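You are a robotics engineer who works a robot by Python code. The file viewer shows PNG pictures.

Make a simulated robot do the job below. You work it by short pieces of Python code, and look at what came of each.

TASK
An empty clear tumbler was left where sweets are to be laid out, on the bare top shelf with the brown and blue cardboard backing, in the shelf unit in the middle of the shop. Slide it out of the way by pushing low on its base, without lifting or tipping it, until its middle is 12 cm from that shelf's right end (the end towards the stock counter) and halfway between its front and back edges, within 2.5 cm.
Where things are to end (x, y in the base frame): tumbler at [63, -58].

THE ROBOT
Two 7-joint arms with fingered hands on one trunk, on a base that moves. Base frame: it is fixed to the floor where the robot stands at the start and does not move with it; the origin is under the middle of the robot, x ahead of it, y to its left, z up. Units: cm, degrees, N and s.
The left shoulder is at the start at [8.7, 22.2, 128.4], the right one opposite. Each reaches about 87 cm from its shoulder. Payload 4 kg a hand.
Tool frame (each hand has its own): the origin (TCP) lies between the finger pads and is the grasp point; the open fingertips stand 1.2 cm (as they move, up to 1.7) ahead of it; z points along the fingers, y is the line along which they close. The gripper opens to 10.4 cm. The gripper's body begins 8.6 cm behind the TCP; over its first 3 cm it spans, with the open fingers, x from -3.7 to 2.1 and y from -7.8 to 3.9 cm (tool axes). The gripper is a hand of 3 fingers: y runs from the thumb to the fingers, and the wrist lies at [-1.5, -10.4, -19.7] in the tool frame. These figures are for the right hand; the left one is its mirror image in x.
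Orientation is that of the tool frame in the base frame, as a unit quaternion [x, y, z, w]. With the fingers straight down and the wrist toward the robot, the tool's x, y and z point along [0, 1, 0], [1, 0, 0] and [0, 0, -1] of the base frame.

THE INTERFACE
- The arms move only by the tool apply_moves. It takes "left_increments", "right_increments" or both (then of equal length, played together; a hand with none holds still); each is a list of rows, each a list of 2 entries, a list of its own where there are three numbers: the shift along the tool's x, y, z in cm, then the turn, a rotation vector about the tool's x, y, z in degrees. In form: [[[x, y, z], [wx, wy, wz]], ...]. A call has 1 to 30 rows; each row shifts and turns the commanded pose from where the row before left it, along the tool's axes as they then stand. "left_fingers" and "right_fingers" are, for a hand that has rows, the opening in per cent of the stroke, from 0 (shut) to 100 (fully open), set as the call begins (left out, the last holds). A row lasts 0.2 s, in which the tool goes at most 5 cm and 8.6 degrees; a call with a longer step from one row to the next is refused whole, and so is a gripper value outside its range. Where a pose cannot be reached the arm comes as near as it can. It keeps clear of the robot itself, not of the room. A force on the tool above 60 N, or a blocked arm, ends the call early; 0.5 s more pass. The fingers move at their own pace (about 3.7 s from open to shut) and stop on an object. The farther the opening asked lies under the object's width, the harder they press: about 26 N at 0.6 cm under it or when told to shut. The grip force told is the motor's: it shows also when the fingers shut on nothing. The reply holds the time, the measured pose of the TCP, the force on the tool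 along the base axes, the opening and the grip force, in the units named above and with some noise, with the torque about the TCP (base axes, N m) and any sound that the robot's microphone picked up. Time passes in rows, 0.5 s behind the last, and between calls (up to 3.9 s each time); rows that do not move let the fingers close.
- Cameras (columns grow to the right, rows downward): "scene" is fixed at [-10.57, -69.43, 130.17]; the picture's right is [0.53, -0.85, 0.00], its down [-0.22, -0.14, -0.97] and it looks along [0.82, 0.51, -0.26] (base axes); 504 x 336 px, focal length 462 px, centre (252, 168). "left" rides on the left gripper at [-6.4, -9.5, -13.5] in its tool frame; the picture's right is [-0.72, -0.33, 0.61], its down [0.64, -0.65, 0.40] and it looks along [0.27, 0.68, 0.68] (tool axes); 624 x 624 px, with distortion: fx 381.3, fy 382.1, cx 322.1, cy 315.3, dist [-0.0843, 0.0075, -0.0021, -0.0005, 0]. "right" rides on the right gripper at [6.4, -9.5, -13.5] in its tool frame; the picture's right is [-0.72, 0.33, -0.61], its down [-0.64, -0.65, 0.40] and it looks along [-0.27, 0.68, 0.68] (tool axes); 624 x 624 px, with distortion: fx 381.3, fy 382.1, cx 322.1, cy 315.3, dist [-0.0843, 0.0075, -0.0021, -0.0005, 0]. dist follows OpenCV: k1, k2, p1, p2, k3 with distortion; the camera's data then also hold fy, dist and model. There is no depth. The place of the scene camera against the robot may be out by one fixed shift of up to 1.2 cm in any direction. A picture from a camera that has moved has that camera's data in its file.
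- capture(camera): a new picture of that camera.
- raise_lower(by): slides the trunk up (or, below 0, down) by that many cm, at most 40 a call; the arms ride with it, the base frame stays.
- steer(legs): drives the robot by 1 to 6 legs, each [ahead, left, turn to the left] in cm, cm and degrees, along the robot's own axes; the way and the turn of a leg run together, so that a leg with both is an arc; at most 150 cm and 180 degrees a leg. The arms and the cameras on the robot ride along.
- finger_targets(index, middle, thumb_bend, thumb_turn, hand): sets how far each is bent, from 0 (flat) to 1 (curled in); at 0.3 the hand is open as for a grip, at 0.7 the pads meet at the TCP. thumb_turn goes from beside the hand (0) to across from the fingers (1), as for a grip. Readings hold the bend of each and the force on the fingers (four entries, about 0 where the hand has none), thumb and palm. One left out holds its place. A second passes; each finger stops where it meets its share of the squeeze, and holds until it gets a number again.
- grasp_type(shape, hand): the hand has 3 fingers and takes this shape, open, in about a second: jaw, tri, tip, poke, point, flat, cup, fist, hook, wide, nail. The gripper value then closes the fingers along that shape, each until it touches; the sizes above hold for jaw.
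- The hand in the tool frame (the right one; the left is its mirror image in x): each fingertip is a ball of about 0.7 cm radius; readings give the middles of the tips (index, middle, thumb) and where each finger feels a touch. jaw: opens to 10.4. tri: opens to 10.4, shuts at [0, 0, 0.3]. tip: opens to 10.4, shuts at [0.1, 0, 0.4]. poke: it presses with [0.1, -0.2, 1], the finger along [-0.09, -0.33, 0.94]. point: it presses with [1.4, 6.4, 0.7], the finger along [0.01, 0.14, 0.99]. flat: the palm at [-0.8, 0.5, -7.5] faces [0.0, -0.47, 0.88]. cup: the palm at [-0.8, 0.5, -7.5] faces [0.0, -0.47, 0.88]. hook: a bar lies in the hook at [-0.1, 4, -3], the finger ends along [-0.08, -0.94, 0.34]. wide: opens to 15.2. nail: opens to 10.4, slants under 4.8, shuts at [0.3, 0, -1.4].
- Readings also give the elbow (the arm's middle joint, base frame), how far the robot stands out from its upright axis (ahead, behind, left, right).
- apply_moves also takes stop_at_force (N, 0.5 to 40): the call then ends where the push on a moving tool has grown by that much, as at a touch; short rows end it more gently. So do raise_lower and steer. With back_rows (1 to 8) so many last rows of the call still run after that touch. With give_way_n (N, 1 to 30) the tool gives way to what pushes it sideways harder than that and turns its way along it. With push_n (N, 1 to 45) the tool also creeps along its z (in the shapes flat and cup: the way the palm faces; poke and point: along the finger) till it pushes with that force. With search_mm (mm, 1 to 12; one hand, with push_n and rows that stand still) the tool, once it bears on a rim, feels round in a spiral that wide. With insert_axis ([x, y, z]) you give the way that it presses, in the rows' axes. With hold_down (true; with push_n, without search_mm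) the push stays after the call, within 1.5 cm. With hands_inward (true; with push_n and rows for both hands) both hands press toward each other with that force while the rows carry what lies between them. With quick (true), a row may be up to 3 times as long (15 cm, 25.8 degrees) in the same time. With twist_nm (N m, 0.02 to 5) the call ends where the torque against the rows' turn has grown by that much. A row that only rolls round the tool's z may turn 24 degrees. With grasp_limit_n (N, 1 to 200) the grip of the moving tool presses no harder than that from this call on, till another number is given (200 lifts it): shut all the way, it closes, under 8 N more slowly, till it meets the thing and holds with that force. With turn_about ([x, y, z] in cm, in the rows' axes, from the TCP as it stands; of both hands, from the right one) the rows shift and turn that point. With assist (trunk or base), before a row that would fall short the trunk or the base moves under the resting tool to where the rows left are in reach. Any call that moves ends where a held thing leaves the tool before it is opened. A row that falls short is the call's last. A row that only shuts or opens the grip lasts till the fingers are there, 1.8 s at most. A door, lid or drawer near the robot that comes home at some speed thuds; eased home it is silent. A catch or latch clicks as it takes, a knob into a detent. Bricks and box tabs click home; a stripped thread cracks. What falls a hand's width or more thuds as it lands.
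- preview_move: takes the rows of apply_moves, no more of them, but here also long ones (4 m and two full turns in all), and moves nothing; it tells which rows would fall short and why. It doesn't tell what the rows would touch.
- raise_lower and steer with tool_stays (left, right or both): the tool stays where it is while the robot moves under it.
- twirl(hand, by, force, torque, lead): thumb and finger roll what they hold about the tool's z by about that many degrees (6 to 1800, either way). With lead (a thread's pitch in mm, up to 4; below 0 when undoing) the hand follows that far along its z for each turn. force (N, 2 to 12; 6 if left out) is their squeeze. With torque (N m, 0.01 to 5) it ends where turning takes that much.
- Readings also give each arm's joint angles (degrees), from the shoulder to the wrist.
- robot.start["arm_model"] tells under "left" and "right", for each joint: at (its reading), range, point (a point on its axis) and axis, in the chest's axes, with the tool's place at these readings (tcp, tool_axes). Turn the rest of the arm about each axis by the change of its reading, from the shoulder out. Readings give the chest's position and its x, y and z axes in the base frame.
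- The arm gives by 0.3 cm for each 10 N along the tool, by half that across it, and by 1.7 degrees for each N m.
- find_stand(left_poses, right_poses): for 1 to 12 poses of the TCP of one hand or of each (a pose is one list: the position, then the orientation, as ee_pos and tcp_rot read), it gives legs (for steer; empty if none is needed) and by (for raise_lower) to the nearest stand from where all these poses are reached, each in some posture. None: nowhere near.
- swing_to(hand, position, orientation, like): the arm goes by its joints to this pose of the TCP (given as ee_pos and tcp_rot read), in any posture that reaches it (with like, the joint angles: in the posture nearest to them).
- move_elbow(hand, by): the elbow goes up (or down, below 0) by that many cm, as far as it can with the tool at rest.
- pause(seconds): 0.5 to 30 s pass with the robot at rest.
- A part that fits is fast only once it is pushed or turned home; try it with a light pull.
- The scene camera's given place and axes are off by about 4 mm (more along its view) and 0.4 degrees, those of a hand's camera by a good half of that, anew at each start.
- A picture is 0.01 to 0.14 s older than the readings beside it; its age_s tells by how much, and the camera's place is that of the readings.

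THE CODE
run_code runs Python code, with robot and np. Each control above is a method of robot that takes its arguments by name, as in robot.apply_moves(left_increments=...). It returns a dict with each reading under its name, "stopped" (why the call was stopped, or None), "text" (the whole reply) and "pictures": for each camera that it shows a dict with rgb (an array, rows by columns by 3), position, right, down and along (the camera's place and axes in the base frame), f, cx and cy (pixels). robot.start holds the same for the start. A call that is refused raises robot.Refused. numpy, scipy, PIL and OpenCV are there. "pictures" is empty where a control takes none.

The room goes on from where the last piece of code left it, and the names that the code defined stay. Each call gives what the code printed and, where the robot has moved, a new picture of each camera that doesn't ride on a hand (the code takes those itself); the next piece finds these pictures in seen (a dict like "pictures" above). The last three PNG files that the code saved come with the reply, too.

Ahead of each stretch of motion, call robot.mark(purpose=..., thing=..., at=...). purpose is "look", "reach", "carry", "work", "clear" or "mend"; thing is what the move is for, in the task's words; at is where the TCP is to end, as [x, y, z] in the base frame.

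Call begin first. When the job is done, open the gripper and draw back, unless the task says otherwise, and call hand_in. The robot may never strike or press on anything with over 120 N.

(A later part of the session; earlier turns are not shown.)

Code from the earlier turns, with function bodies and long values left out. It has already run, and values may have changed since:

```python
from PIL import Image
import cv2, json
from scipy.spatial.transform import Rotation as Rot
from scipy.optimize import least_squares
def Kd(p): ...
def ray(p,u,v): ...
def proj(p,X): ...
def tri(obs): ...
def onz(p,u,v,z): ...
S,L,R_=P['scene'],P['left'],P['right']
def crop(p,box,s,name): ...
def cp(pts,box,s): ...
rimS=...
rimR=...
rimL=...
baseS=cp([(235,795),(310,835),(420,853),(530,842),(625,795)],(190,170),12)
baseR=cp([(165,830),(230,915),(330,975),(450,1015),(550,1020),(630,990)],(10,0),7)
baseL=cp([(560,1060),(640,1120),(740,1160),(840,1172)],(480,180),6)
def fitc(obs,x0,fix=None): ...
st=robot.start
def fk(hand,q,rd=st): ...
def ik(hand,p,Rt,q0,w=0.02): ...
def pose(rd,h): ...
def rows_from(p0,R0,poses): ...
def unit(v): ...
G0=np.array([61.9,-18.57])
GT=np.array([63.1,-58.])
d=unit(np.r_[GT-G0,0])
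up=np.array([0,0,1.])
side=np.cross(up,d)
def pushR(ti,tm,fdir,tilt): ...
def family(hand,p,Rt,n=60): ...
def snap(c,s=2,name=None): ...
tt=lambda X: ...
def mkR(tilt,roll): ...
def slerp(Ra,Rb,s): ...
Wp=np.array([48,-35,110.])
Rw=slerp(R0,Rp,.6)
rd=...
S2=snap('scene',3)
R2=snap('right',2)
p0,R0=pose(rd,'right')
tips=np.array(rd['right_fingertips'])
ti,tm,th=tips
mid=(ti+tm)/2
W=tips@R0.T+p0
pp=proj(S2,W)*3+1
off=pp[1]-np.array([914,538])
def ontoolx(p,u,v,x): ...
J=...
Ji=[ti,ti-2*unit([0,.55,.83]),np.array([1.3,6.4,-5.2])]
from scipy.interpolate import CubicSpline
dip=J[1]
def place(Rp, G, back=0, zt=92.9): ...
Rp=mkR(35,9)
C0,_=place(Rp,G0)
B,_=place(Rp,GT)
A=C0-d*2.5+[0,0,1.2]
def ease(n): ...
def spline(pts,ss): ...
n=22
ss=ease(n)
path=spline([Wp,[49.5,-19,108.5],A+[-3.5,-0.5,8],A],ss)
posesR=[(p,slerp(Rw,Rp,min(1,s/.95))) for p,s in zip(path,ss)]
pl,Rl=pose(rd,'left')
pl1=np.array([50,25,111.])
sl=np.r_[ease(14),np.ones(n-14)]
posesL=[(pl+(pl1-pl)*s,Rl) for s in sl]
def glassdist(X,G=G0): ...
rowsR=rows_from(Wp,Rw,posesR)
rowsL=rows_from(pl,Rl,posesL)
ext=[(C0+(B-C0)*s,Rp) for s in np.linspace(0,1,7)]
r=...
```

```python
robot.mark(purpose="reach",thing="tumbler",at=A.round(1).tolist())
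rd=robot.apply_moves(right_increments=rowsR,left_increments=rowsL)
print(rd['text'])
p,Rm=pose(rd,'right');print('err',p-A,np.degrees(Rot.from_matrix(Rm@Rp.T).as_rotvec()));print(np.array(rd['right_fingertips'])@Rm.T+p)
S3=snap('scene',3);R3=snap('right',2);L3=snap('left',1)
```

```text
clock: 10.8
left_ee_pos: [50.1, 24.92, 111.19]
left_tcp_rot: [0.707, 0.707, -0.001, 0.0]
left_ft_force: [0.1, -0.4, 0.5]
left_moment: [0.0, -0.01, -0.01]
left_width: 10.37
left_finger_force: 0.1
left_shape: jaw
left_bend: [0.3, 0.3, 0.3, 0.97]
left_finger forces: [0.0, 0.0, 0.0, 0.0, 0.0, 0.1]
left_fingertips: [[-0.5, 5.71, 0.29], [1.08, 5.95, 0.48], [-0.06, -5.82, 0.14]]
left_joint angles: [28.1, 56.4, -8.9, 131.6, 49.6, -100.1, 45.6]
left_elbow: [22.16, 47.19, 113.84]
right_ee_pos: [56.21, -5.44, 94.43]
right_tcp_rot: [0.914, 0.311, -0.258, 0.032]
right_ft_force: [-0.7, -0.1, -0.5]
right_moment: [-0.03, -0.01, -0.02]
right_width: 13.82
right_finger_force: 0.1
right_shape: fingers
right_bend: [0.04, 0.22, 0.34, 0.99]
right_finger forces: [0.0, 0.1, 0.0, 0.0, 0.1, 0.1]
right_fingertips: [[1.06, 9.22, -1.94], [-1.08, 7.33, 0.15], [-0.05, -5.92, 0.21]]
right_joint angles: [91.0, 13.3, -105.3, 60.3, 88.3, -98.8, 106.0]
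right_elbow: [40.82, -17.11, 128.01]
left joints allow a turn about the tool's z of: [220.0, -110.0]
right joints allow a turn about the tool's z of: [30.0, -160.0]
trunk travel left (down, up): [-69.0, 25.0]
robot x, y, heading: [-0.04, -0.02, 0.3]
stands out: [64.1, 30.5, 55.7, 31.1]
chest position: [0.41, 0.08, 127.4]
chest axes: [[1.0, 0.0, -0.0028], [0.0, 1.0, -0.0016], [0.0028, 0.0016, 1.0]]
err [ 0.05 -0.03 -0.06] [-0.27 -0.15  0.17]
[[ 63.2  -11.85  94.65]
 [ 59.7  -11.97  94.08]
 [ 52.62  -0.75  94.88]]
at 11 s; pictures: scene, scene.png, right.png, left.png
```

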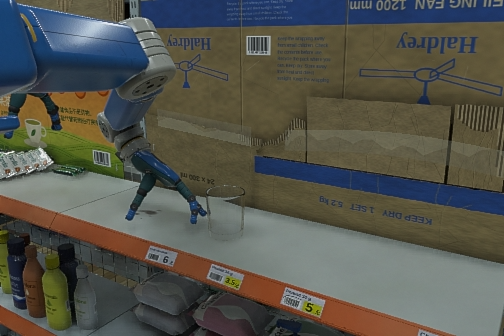

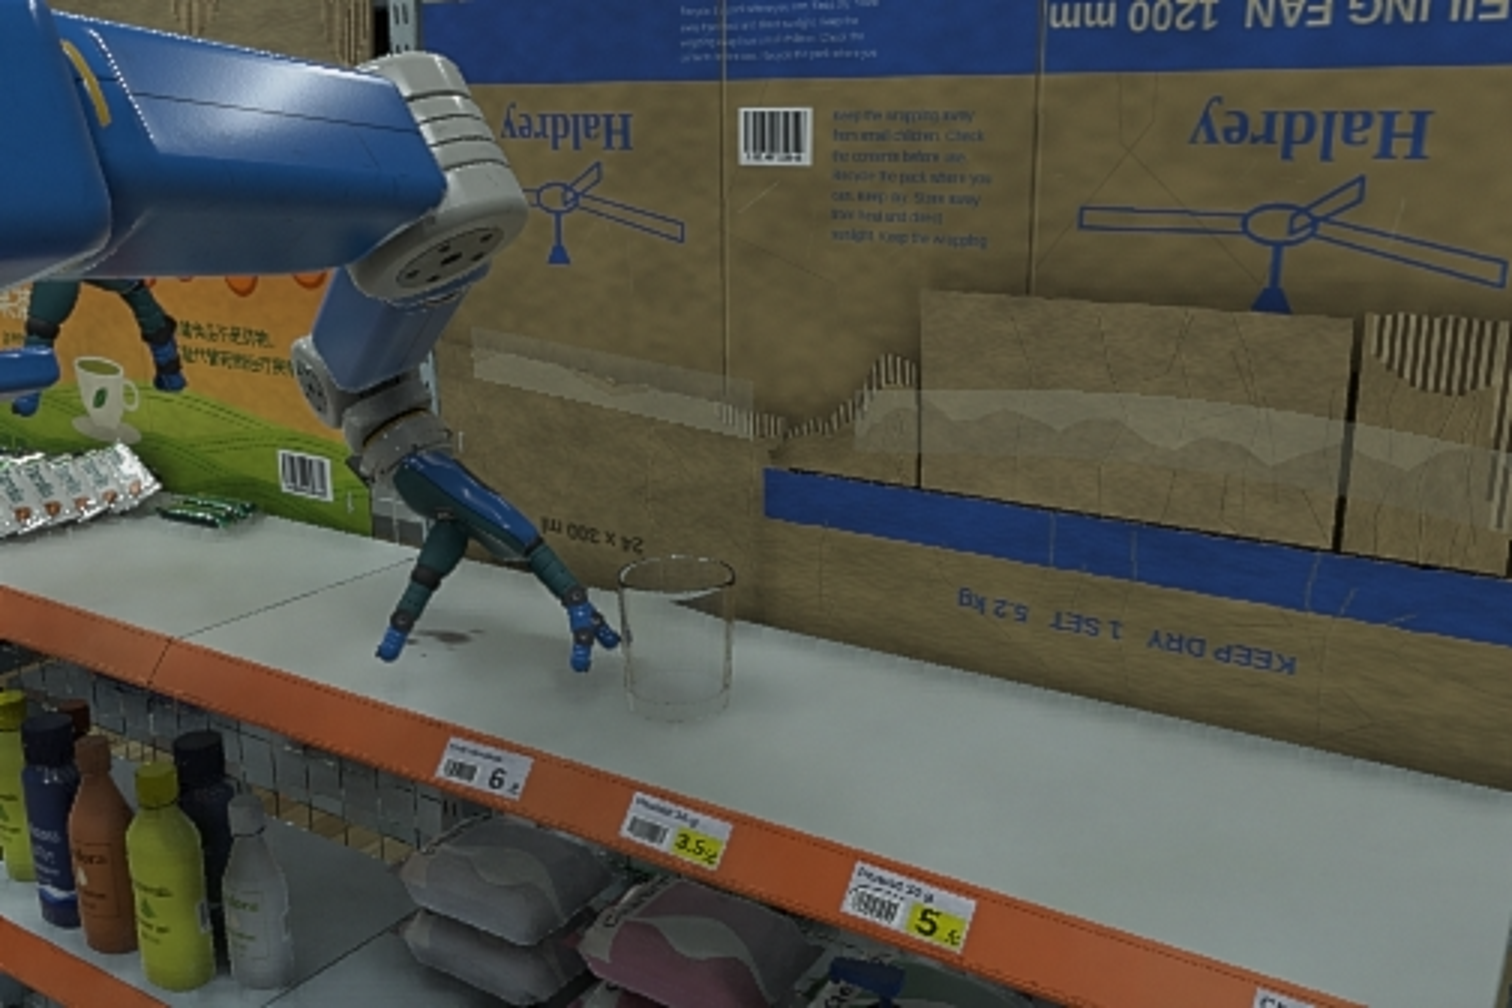

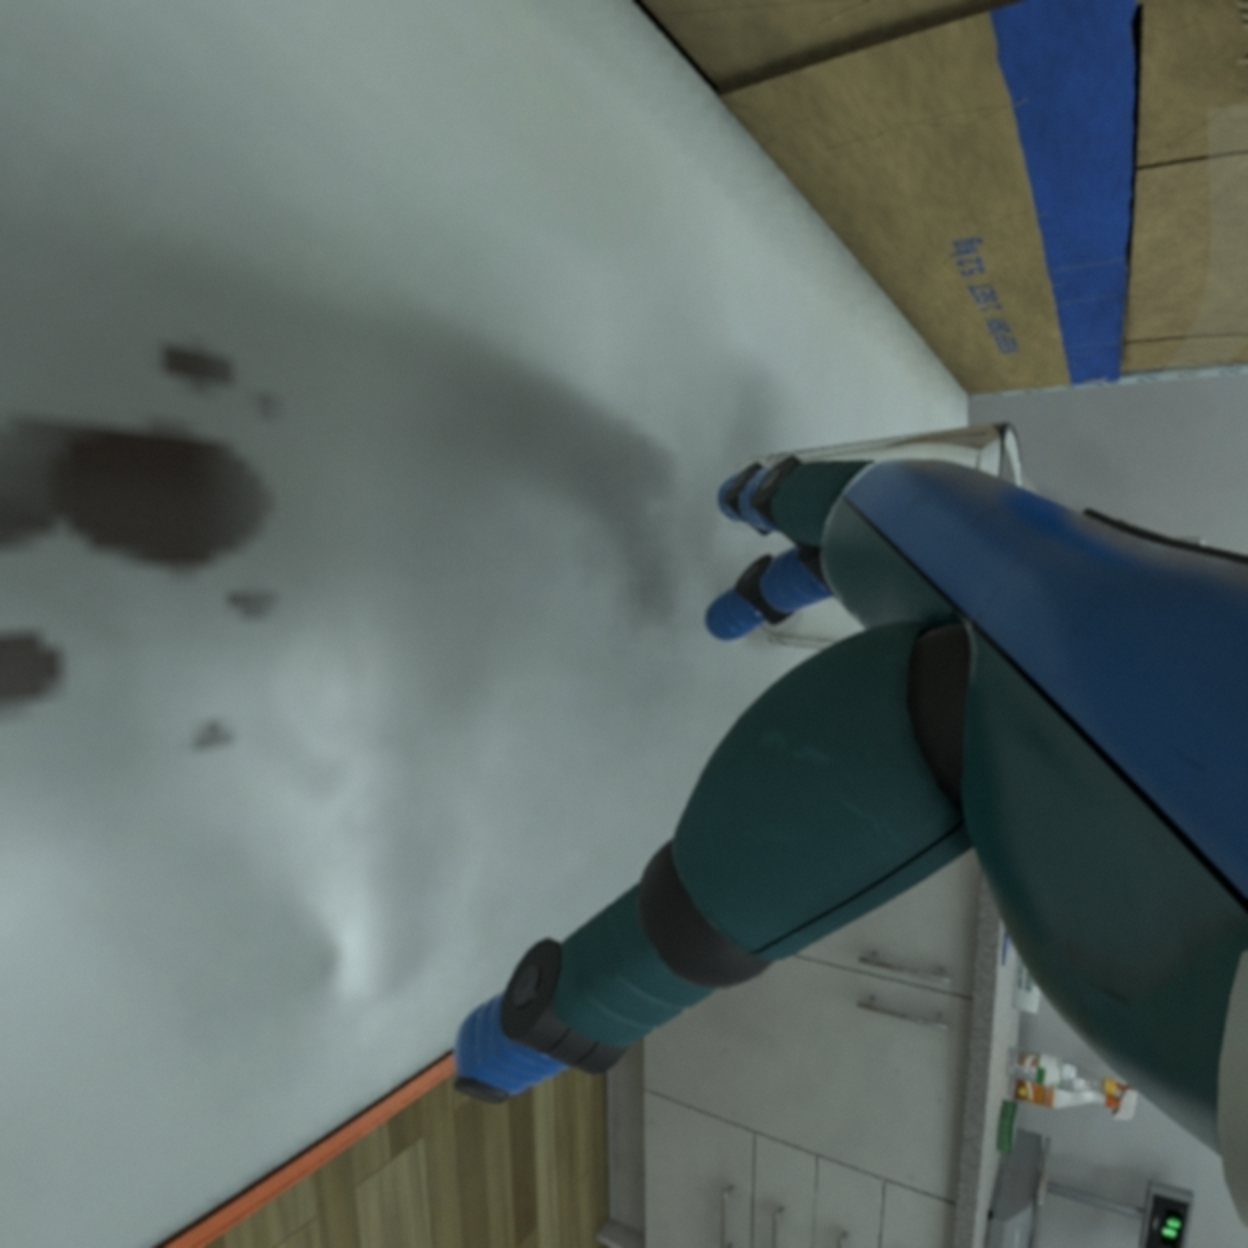

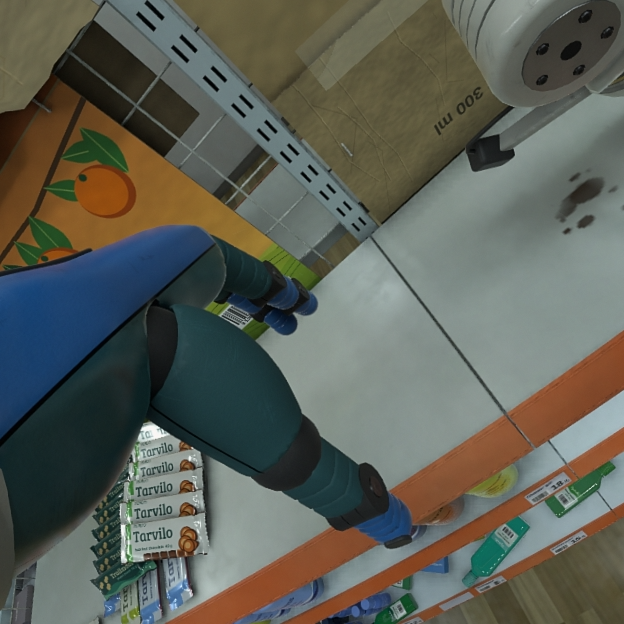

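```python
print('spot1',tri([(R3,197/2,364/2),(L,755/2,915/2)]))
print('spot2',tri([(R3,266/2,404/2),(L,780/2,910/2)]))
print('spot3',tri([(R3,251/2,603/2),(L,807/2,985/2),(L3,612,189)]),tri([(R3,251/2,603/2),(L,807/2,985/2)]))
print('seam',tri([(R3,720/2,95/2),(R_,301/2,125/2)]),tri([(R3,720/2,95/2),(L,920/2,472/2)]))
def overlay(p,G,box,s,name,z0=91.65):
    im=np.array(Image.fromarray(p['rgb'].astype(np.uint8)).crop(box).resize(((box[2]-box[0])*s,(box[3]-box[1])*s),Image.BICUBIC))
    a=np.linspace(0,2*np.pi,48)
    for z,r in ((z0,3.64),(z0+9.15,4.08)):
        for u,v in proj(p,np.stack([G[0]+r*np.cos(a),G[1]+r*np.sin(a),z+0*a],1)):
            cv2.circle(im,(int((u+.5-box[0])*s),int((v+.5-box[1])*s)),2,(255,0,0),-1)
    Image.fromarray(im).save(name)
overlay(R3,G0,(320,180,540,360),5,'a.png')
```

```text
spot1 (array([64.14,  2.5 , 92.57]), [0.11, 0.11])
spot2 (array([63.72,  1.37, 92.5 ]), [0.1, 0.1])
spot3 (array([60.61,  1.85, 92.52]), [0.11, 0.09, 0.15]) (array([60.56,  1.79, 92.48]), [0.06, 0.06])
seam (array([ 77.36, -16.22,  92.14]), [0.09, 0.09]) (array([ 77.13, -15.62,  92.47]), [0.24, 0.24])
at 11 s; pictures: a.png
```

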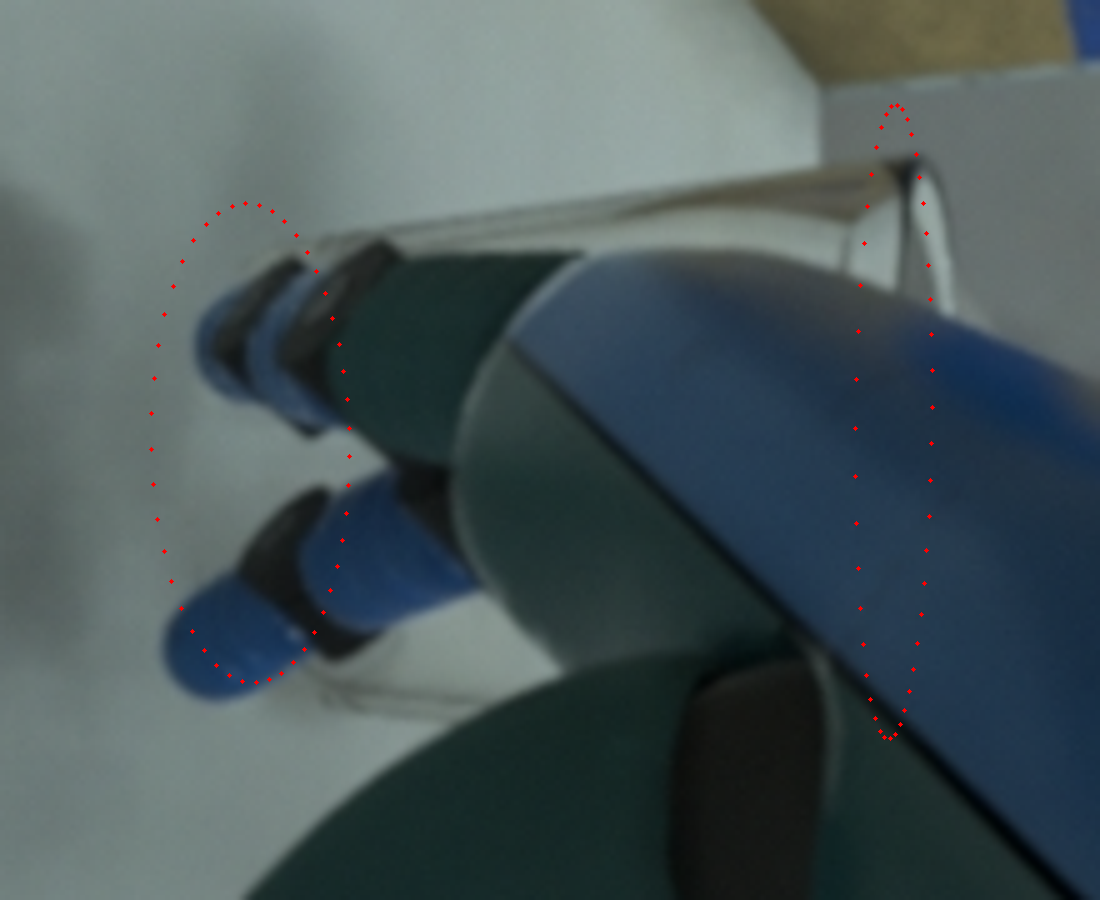

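```python
p3,Rm3=pose(rd,'right');pS,RS=pose(st,'right');pL,RL=pose(st,'left')
def corr(p,c):
    M=np.stack([p['right'],p['down'],p['along']],1);M2=M@Rot.from_rotvec(np.radians(c[3:])).as_matrix()
    q=dict(p);q.update(position=p['position']+M@c[:3],right=M2[:,0],down=M2[:,1],along=M2[:,2]);return q
V={'S':(S,0),'S2':(S2,0),'L':(L,1),'L3':(L3,1),'R':(R_,2),'R2':(R2,2),'R3':(R3,2)}
sc={'S':3,'S2':3,'L':2,'L3':1,'R':2,'R2':2,'R3':2}
px=lambda k,u,v:np.array([(u+.5)/sc[k]-.5,(v+.5)/sc[k]-.5])
PT=[[('S',765,469),('L',800,289)],[('S',766,515),('L',845,356),('R3',990,13)],
[('S',857,862),('R',312,669),('R2',402,766)],[('S',976,902),('R',435,768),('R2',529,786)],[('S',637,793),('R',22,429)],[('S',733,822),('R',157,549),('R2',209,738)],
[('L',920,472),('R',301,125),('R3',720,95)],[('R3',197,364),('L',755,915)],[('R3',266,404),('L',780,910)],[('R3',251,603),('L',807,985),('L3',612,189)],
[('S',1337,551),('R2',874,316),('R3',1126,342)],[('S',919,488),('R',566,107),('R3',1137,168),('L',1068,27)],[('R3',160,497),('L3',589,189),('S',455,638)]]
KN=[('R3',p3+Rm3@tm,(725.7,618.9)),('R3',p3+Rm3@ti,(738,497)),('R',pS+RS@np.array(st['right_fingertips'][1]),(709,652)),('R',pS+RS@np.array(st['right_fingertips'][0]),(667,613)),
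('L',pL+RL@np.array(st['left_fingertips'][1]),(573,649)),('L',pL+RL@np.array(st['left_fingertips'][0]),(614,609)),
('S',p3+Rm3@tm,(580,662)),('S',p3+Rm3@ti,(611,640)),('S2',p0+R0@tm,(914,538)),('S',pS+RS@np.array(st['right_fingertips'][1]),(1009,581))]
CIR=[('S',rimS,0),('R',rimR,0),('L',rimL,0),('S',baseS,1),('R',baseR,1),('L',baseL,1),
('R2',[px('R2',*a) for a in [(5,35),(55,83),(88,150),(85,215),(45,258),(5,274)]],0),('R3',cp([(920,160),(905,220),(900,280),(945,230),(953,300)],(320,180),5),0)]
X0=np.concatenate([tri([(V[k][0],*px(k,u,v)) for k,u,v in o])[0] for o in PT])
ang=np.linspace(0,2*np.pi,361)
def cres(p,pts,c,z,r):
    C=proj(p,np.stack([c[0]+r*np.cos(ang),c[1]+r*np.sin(ang),z+0*ang],1));o=[]
    for q in pts:
        i=np.argmin(np.linalg.norm(C[:-1]-q,axis=1));t=C[i+1]-C[i];t/=np.linalg.norm(t);e=q-C[i];o.append(t[0]*e[1]-t[1]*e[0])
    return o
def res(x):
    cs=x[:18].reshape(3,6);g=x[18:24];X=x[24:].reshape(-1,3);Q={k:corr(p,cs[i]) for k,(p,i) in V.items()};o=[]
    for Xi,ob in zip(X,PT):
        for k,u,v in ob:o+=list(proj(Q[k],Xi)[0]-px(k,u,v))
    for k,Xi,uv in KN:o+=list((proj(Q[k],Xi)[0]-px(k,*uv))/1.2)
    for k,pts,b in CIR:o+=list(np.array(cres(Q[k],np.array(pts),g[:2],g[2+b],g[4+b]))/1.5)
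    for i in (6,7,8,9,12):o.append((X[i,2]-g[3])/.07)
    o+=list(cs[0]/[.7,.7,.8,.4,.4,.4])+list(cs[1]/[.22,.22,.3,.25,.25,.25])+list(cs[2]/[.22,.22,.3,.25,.25,.25])
    return np.array(o)
sol=least_squares(res,np.r_[np.zeros(18),61.7,-18.6,101,92,3.98,3.64,X0],loss='soft_l1')
CS=sol.x[:18].reshape(3,6);g=sol.x[18:24];print(CS,g,np.sqrt(np.mean(sol.fun**2)));print(sol.x[24:].reshape(-1,3));print(sol.fun[:90])
print('R3 tips pred',proj(R3,np.array([p3+Rm3@tm,p3+Rm3@ti]))*2+.5)
```

```text
[[ 0.55  0.34 -0.21  0.01  0.14 -0.13]
 [ 0.2  -0.09  0.13 -0.02  0.18  0.03]
 [ 0.09 -0.2   0.    0.19 -0.09 -0.24]] [ 61.62 -18.63 101.14  92.18   3.9    3.59] 0.566923247604319
[[ 77.37 -15.94 104.93]
 [ 77.32 -15.94 101.03]
 [ 49.42 -39.12  91.75]
 [ 49.29 -46.13  91.68]
 [ 49.63 -24.06  91.69]
 [ 49.4  -31.1   91.69]
 [ 77.46 -15.87  92.2 ]
 [ 64.36   2.3   92.2 ]
 [ 63.93   1.16  92.19]
 [ 60.71   1.58  92.2 ]
 [ 77.21 -57.21 105.16]
 [ 77.46 -28.8  105.12]
 [ 62.32   2.89  92.16]]
[ 0.17 -0.23  0.03  0.08 -0.38  0.82  0.42  0.07  0.22 -0.27  0.27  0.08  0.45 -0.29 -0.43  0.48  0.43 -0.12  0.44 -0.25 -0.68  0.58 -0.23 -0.02  0.08  0.02
  0.04  1.01  0.68 -0.86 -0.21  0.67  0.36  0.22 -0.5   0.81  0.19 -0.51 -0.09 -0.05  0.41 -0.   -0.07  0.04  0.09 -0.16 -0.2  -0.09 -0.21 -0.32  1.06  0.17
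  0.08 -0.13 -0.07 -0.04 -0.04  0.09 -0.25  0.04 -2.03  0.54 -0.   -0.23 -0.09 -0.71  0.53  0.07 -2.27  2.49 -0.21 -0.38  0.09 -1.48  1.31 -0.95 -1.    0.09
  0.12  1.61  0.79 -0.53 -0.8   2.28  0.87  0.13  0.39 -0.12 -0.13 -0.29]
R3 tips pred [[727.55 605.67]
 [742.37 484.8 ]]
at 11 s; pictures: none, as the robot has not moved
```

```python
print('cam in tool (rd)',Rm3.T@(R3['position']-p3),Rm3.T@R3['along'],'start',RS.T@(R_['position']-pS),RS.T@R_['along'])
np.set_printoptions(precision=3)
for i in range(4):
    r=robot.capture(camera='right');c=r['pictures']['right']
    if 'right_ee_pos' in r:
        p,Rm=pose(r,'right');print(r['clock'],p,r['right_tcp_rot'],r['right_fingertips'][:2],proj(c,np.array(r['right_fingertips'][:2])@Rm.T+p).ravel()*2+.5)
    print(c['position'],c['along'],c['down'])
print(R3['position'],R3['along'],R3['down'])
R4=c
overlay(corr(R4,CS[2]),g[:2],(320,180,540,360),5,'a.png',z0=92.1)
```

```text
cam in tool (rd) [  6.3   -9.36 -13.38] [-0.27  0.68  0.68] start [  6.38  -9.59 -13.66] [-0.27  0.68  0.68]
[ 61.02   8.5  103.86] [-0.09  -0.847 -0.525] [-0.996  0.085  0.033]
[ 61.02   8.5  103.86] [-0.09  -0.847 -0.525] [-0.996  0.085  0.033]
[ 61.02   8.5  103.86] [-0.09  -0.847 -0.525] [-0.996  0.085  0.033]
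[ 61.02   8.5  103.86] [-0.09  -0.847 -0.525] [-0.996  0.085  0.033]
[ 61.02   8.5  103.86] [-0.09  -0.847 -0.525] [-0.996  0.085  0.033]
at 11 s; pictures: a.png
```

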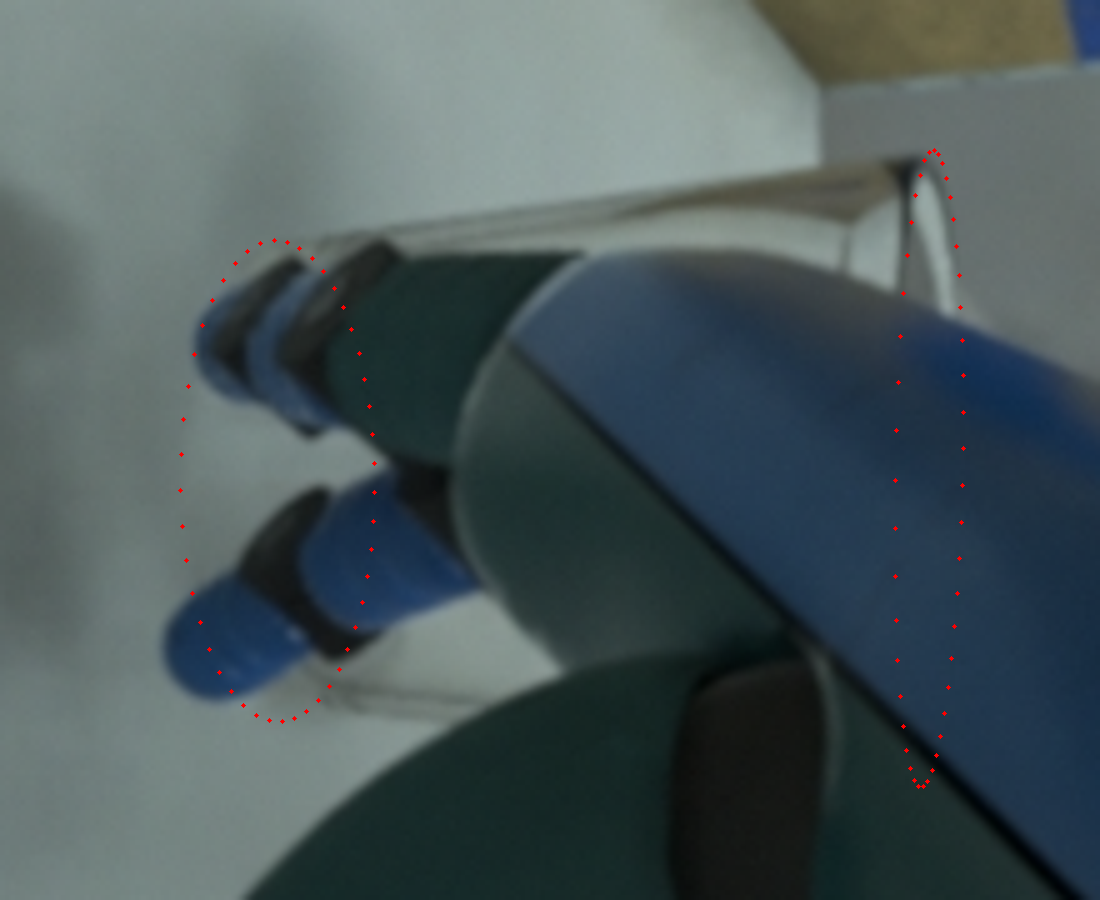

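```python
np.set_printoptions(precision=2)
G1=np.array([61.62,-18.62]);GT=np.array([63.1,-58.1]);d=unit(np.r_[GT-G1,0]);side=np.cross(up,d)
C1=np.array([56.1,-7.97,93.7]);B=C1+np.r_[GT-G1,0]
pts=[A+(C1-A)*np.array([s,s,min(1,s*1.5)]) for s in (.12,.3,.5,.7,.86,1.0)]
steps=np.r_[.4,.5,.65,.8,np.full(16,1.0),.8,.6,.4,.2]
pts+=[C1+d*s for s in np.cumsum(steps)]
robot.mark(purpose="work",thing="tumbler",at=B.round(1).tolist())
rd=robot.apply_moves(right_increments=rows_from(A,Rp,[(p,Rp) for p in pts]));cur=pts[-1]
print(rd['text']);p,Rm=pose(rd,'right');print('err',p-cur,np.degrees(Rot.from_matrix(Rm@Rp.T).as_rotvec()));print(np.array(rd['right_fingertips'])@Rm.T+p)
S4=snap('scene',3);R4=snap('right',2)
Ge=G1+(cur-C1)[:2];print(Ge)
overlay(corr(R4,CS[2]),Ge,(320,180,540,360),5,'a.png',z0=92.1)
u,v=proj(S4,np.r_[Ge,96])[0].astype(int)
overlay(corr(S4,CS[0]),Ge,(u-70,v-50,u+40,v+45),9,'b.png',z0=92.1)
```

```text
clock: 17.3
left_ee_pos: [49.98, 25.01, 111.24]
left_tcp_rot: [0.707, 0.707, -0.001, 0.0]
left_ft_force: [0.0, -0.9, 0.2]
left_moment: [0.03, -0.03, -0.02]
left_width: 10.37
left_finger_force: 0.0
left_shape: jaw
left_bend: [0.3, 0.3, 0.3, 0.97]
left_finger forces: [0.0, 0.1, 0.1, 0.0, 0.0, 0.0]
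left_fingertips: [[-0.5, 5.71, 0.29], [1.08, 5.95, 0.48], [-0.06, -5.82, 0.14]]
left_joint angles: [28.0, 56.4, -8.8, 131.5, 49.7, -100.0, 45.5]
left_elbow: [22.16, 47.19, 113.84]
right_ee_pos: [56.8, -28.43, 93.5]
right_tcp_rot: [0.914, 0.311, -0.258, 0.031]
right_ft_force: [-0.1, 0.1, -0.8]
right_moment: [-0.01, -0.04, 0.0]
right_width: 13.89
right_finger_force: 0.0
right_shape: fingers
right_bend: [0.03, 0.22, 0.34, 0.99]
right_finger forces: [0.1, 0.2, 0.0, 0.1, 0.1, 0.0]
right_fingertips: [[1.06, 9.3, -1.95], [-1.07, 7.32, 0.1], [0.09, -6.02, 0.12]]
right_joint angles: [89.1, 44.4, -113.5, 81.9, 79.4, -86.4, 100.0]
right_elbow: [38.81, -34.15, 131.3]
right joints allow a turn about the tool's z of: [60.0, -150.0]
trunk travel left (down, up): [-69.0, 25.0]
robot x, y, heading: [-0.04, -0.02, 0.3]
stands out: [64.9, 30.4, 55.6, 42.0]
chest position: [0.28, 0.09, 127.46]
chest axes: [[1.0, 0.0, -0.0026], [0.0, 1.0, -0.0007], [0.0026, 0.0007, 1.0]]
err [-0.06 -0.12 -0.2 ] [-0.16 -0.12  0.14]
[[ 63.83 -34.9   93.7 ]
 [ 60.31 -34.93  93.18]
 [ 53.29 -23.56  93.98]]
[ 62.38 -38.96]
at 17 s; pictures: scene, right.png, a.png, b.png
```

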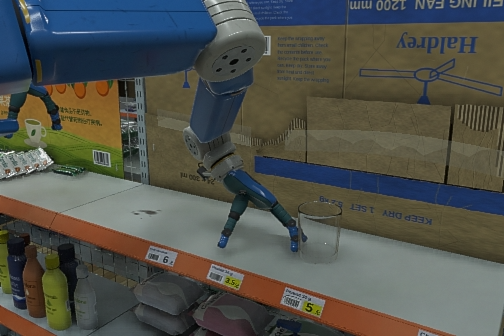

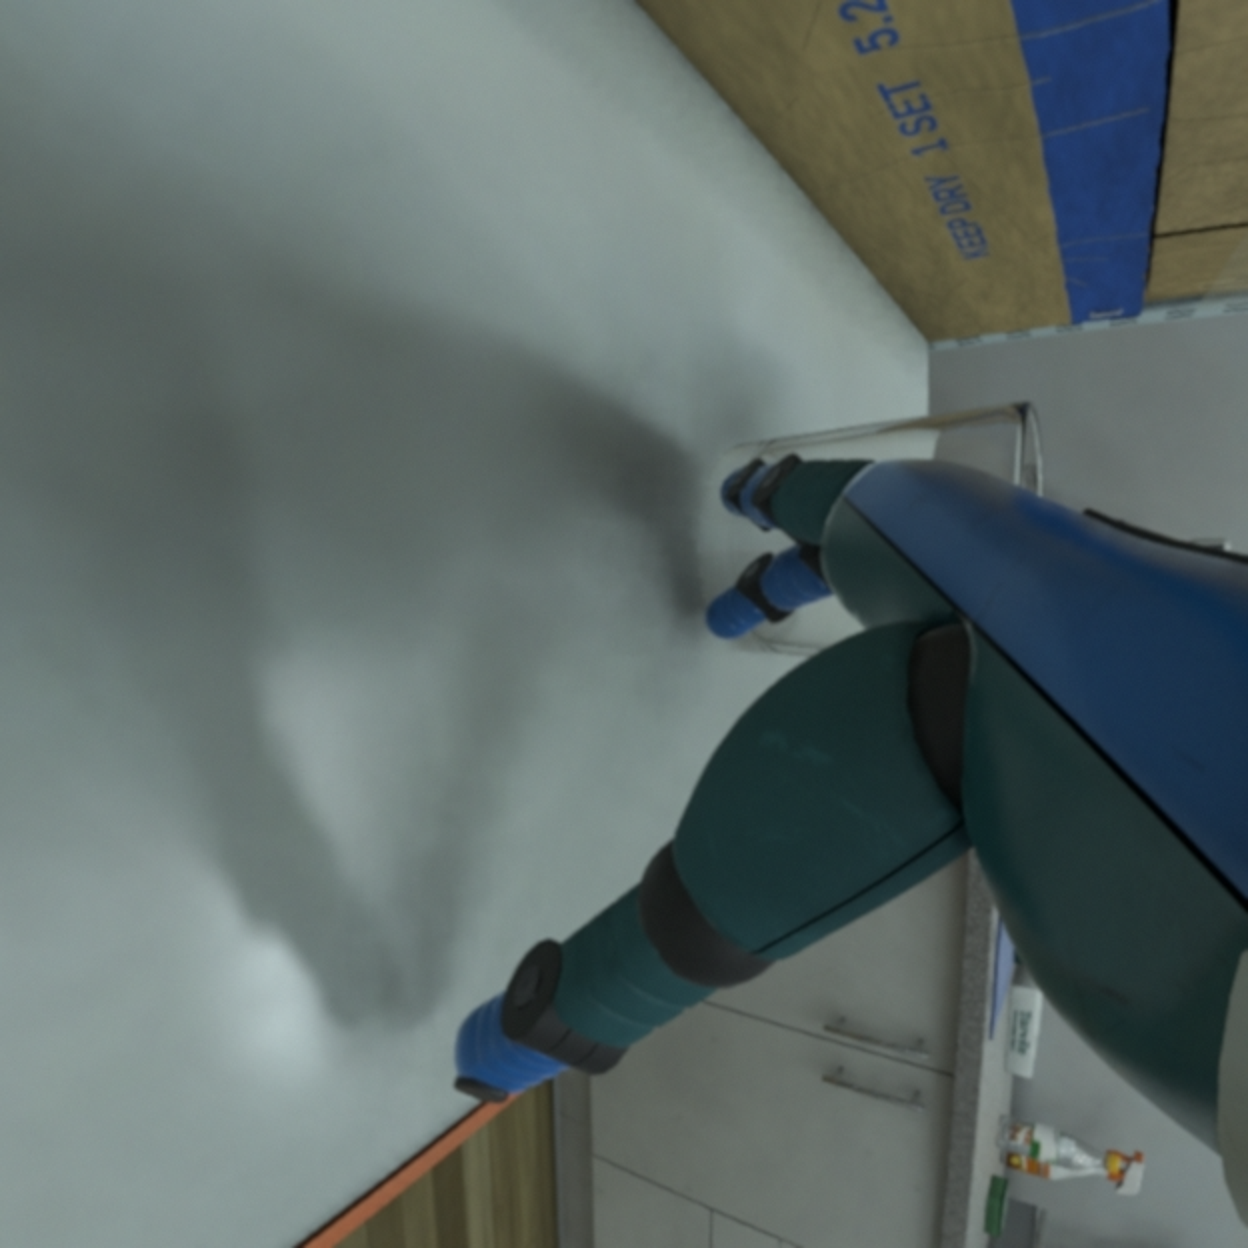

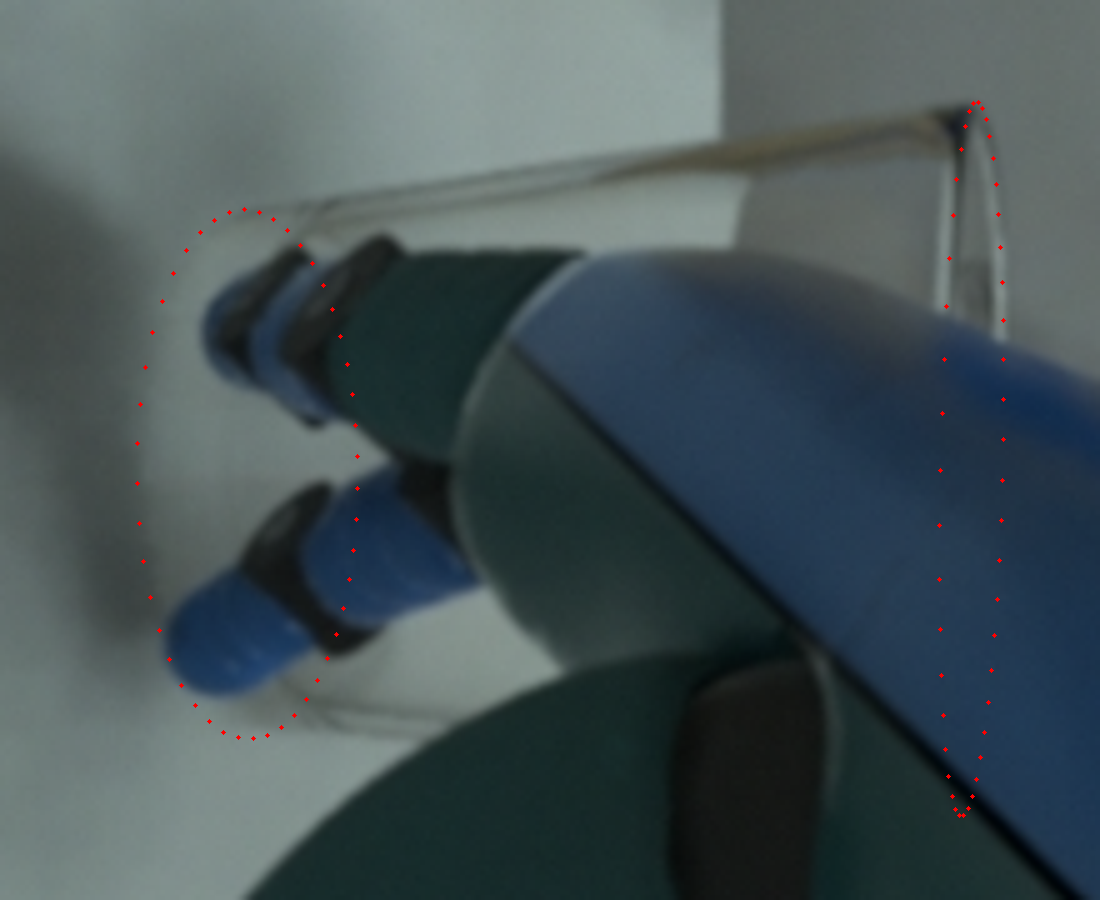

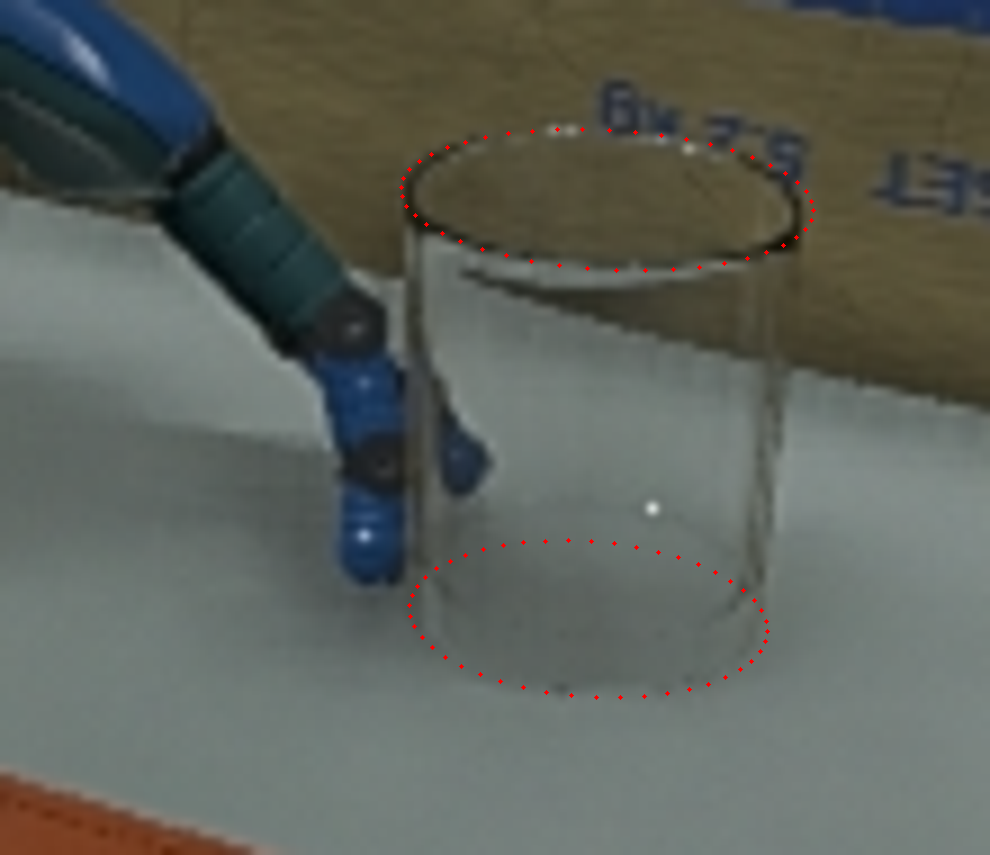

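```python
Lr=np.linalg.norm(B-cur)
steps=np.r_[.2,.4,.6,.8,np.full(15,1.0),.8,.6,.4,.25,.12];steps*=Lr/steps.sum()
pts=[cur+d*s for s in np.cumsum(steps)]
robot.mark(purpose="work",thing="tumbler",at=B.round(1).tolist())
rd=robot.apply_moves(right_increments=rows_from(cur,Rp,[(p,Rp) for p in pts]));cur=pts[-1]
print(rd['text']);p,Rm=pose(rd,'right');print('err',p-cur);print(np.array(rd['right_fingertips'])@Rm.T+p)
S5=snap('scene',3);R5=snap('right',2)
Ge=G1+(cur-C1)[:2];print(Ge)
overlay(corr(R5,CS[2]),[63,-58],(320,180,540,360),5,'a.png',z0=92.1)
u,v=proj(S5,np.r_[Ge,96])[0].astype(int)
overlay(corr(S5,CS[0]),[63,-58],(u-70,v-55,u+50,v+50),8,'b.png',z0=92.1)
```

```text
clock: 23.2
left_ee_pos: [50.04, 24.92, 111.18]
left_tcp_rot: [0.707, 0.707, -0.001, -0.001]
left_ft_force: [0.1, 0.6, 0.3]
left_moment: [-0.02, -0.02, -0.01]
left_width: 10.37
left_finger_force: 0.1
left_shape: jaw
left_bend: [0.3, 0.3, 0.3, 0.97]
left_finger forces: [0.0, 0.0, 0.0, 0.0, 0.1, 0.0]
left_fingertips: [[-0.5, 5.71, 0.29], [1.08, 5.95, 0.48], [-0.06, -5.82, 0.14]]
left_joint angles: [28.0, 56.4, -8.8, 131.6, 49.7, -100.0, 45.5]
left_elbow: [22.47, 47.48, 113.71]
right_ee_pos: [57.66, -47.64, 93.62]
right_tcp_rot: [0.914, 0.311, -0.258, 0.031]
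right_ft_force: [0.3, -0.5, 0.4]
right_moment: [0.0, 0.0, -0.01]
right_width: 13.57
right_finger_force: 0.1
right_shape: fingers
right_bend: [0.06, 0.22, 0.34, 0.99]
right_finger forces: [0.1, 0.1, 0.1, 0.0, 0.0, 0.1]
right_fingertips: [[1.04, 8.9, -1.71], [-1.07, 7.32, 0.1], [0.09, -6.02, 0.12]]
right_joint angles: [85.2, 60.5, -118.1, 74.8, 74.1, -73.2, 82.2]
right_elbow: [34.03, -42.24, 131.81]
right joints allow a turn about the tool's z of: [60.0, -110.0]
trunk travel left (down, up): [-69.0, 25.0]
robot x, y, heading: [-0.04, -0.02, 0.3]
stands out: [65.3, 30.4, 55.6, 55.3]
chest position: [0.41, 0.02, 127.42]
chest axes: [[1.0, 0.0, -0.0026], [0.0, 1.0, 0.0001], [0.0026, -0.0001, 1.0]]
err [ 0.08 -0.19 -0.08]
[[ 64.34 -53.85  93.66]
 [ 61.17 -54.14  93.3 ]
 [ 54.15 -42.77  94.1 ]]
[ 63.1 -58.1]
at 23 s; pictures: scene, right.png, a.png, b.png
```

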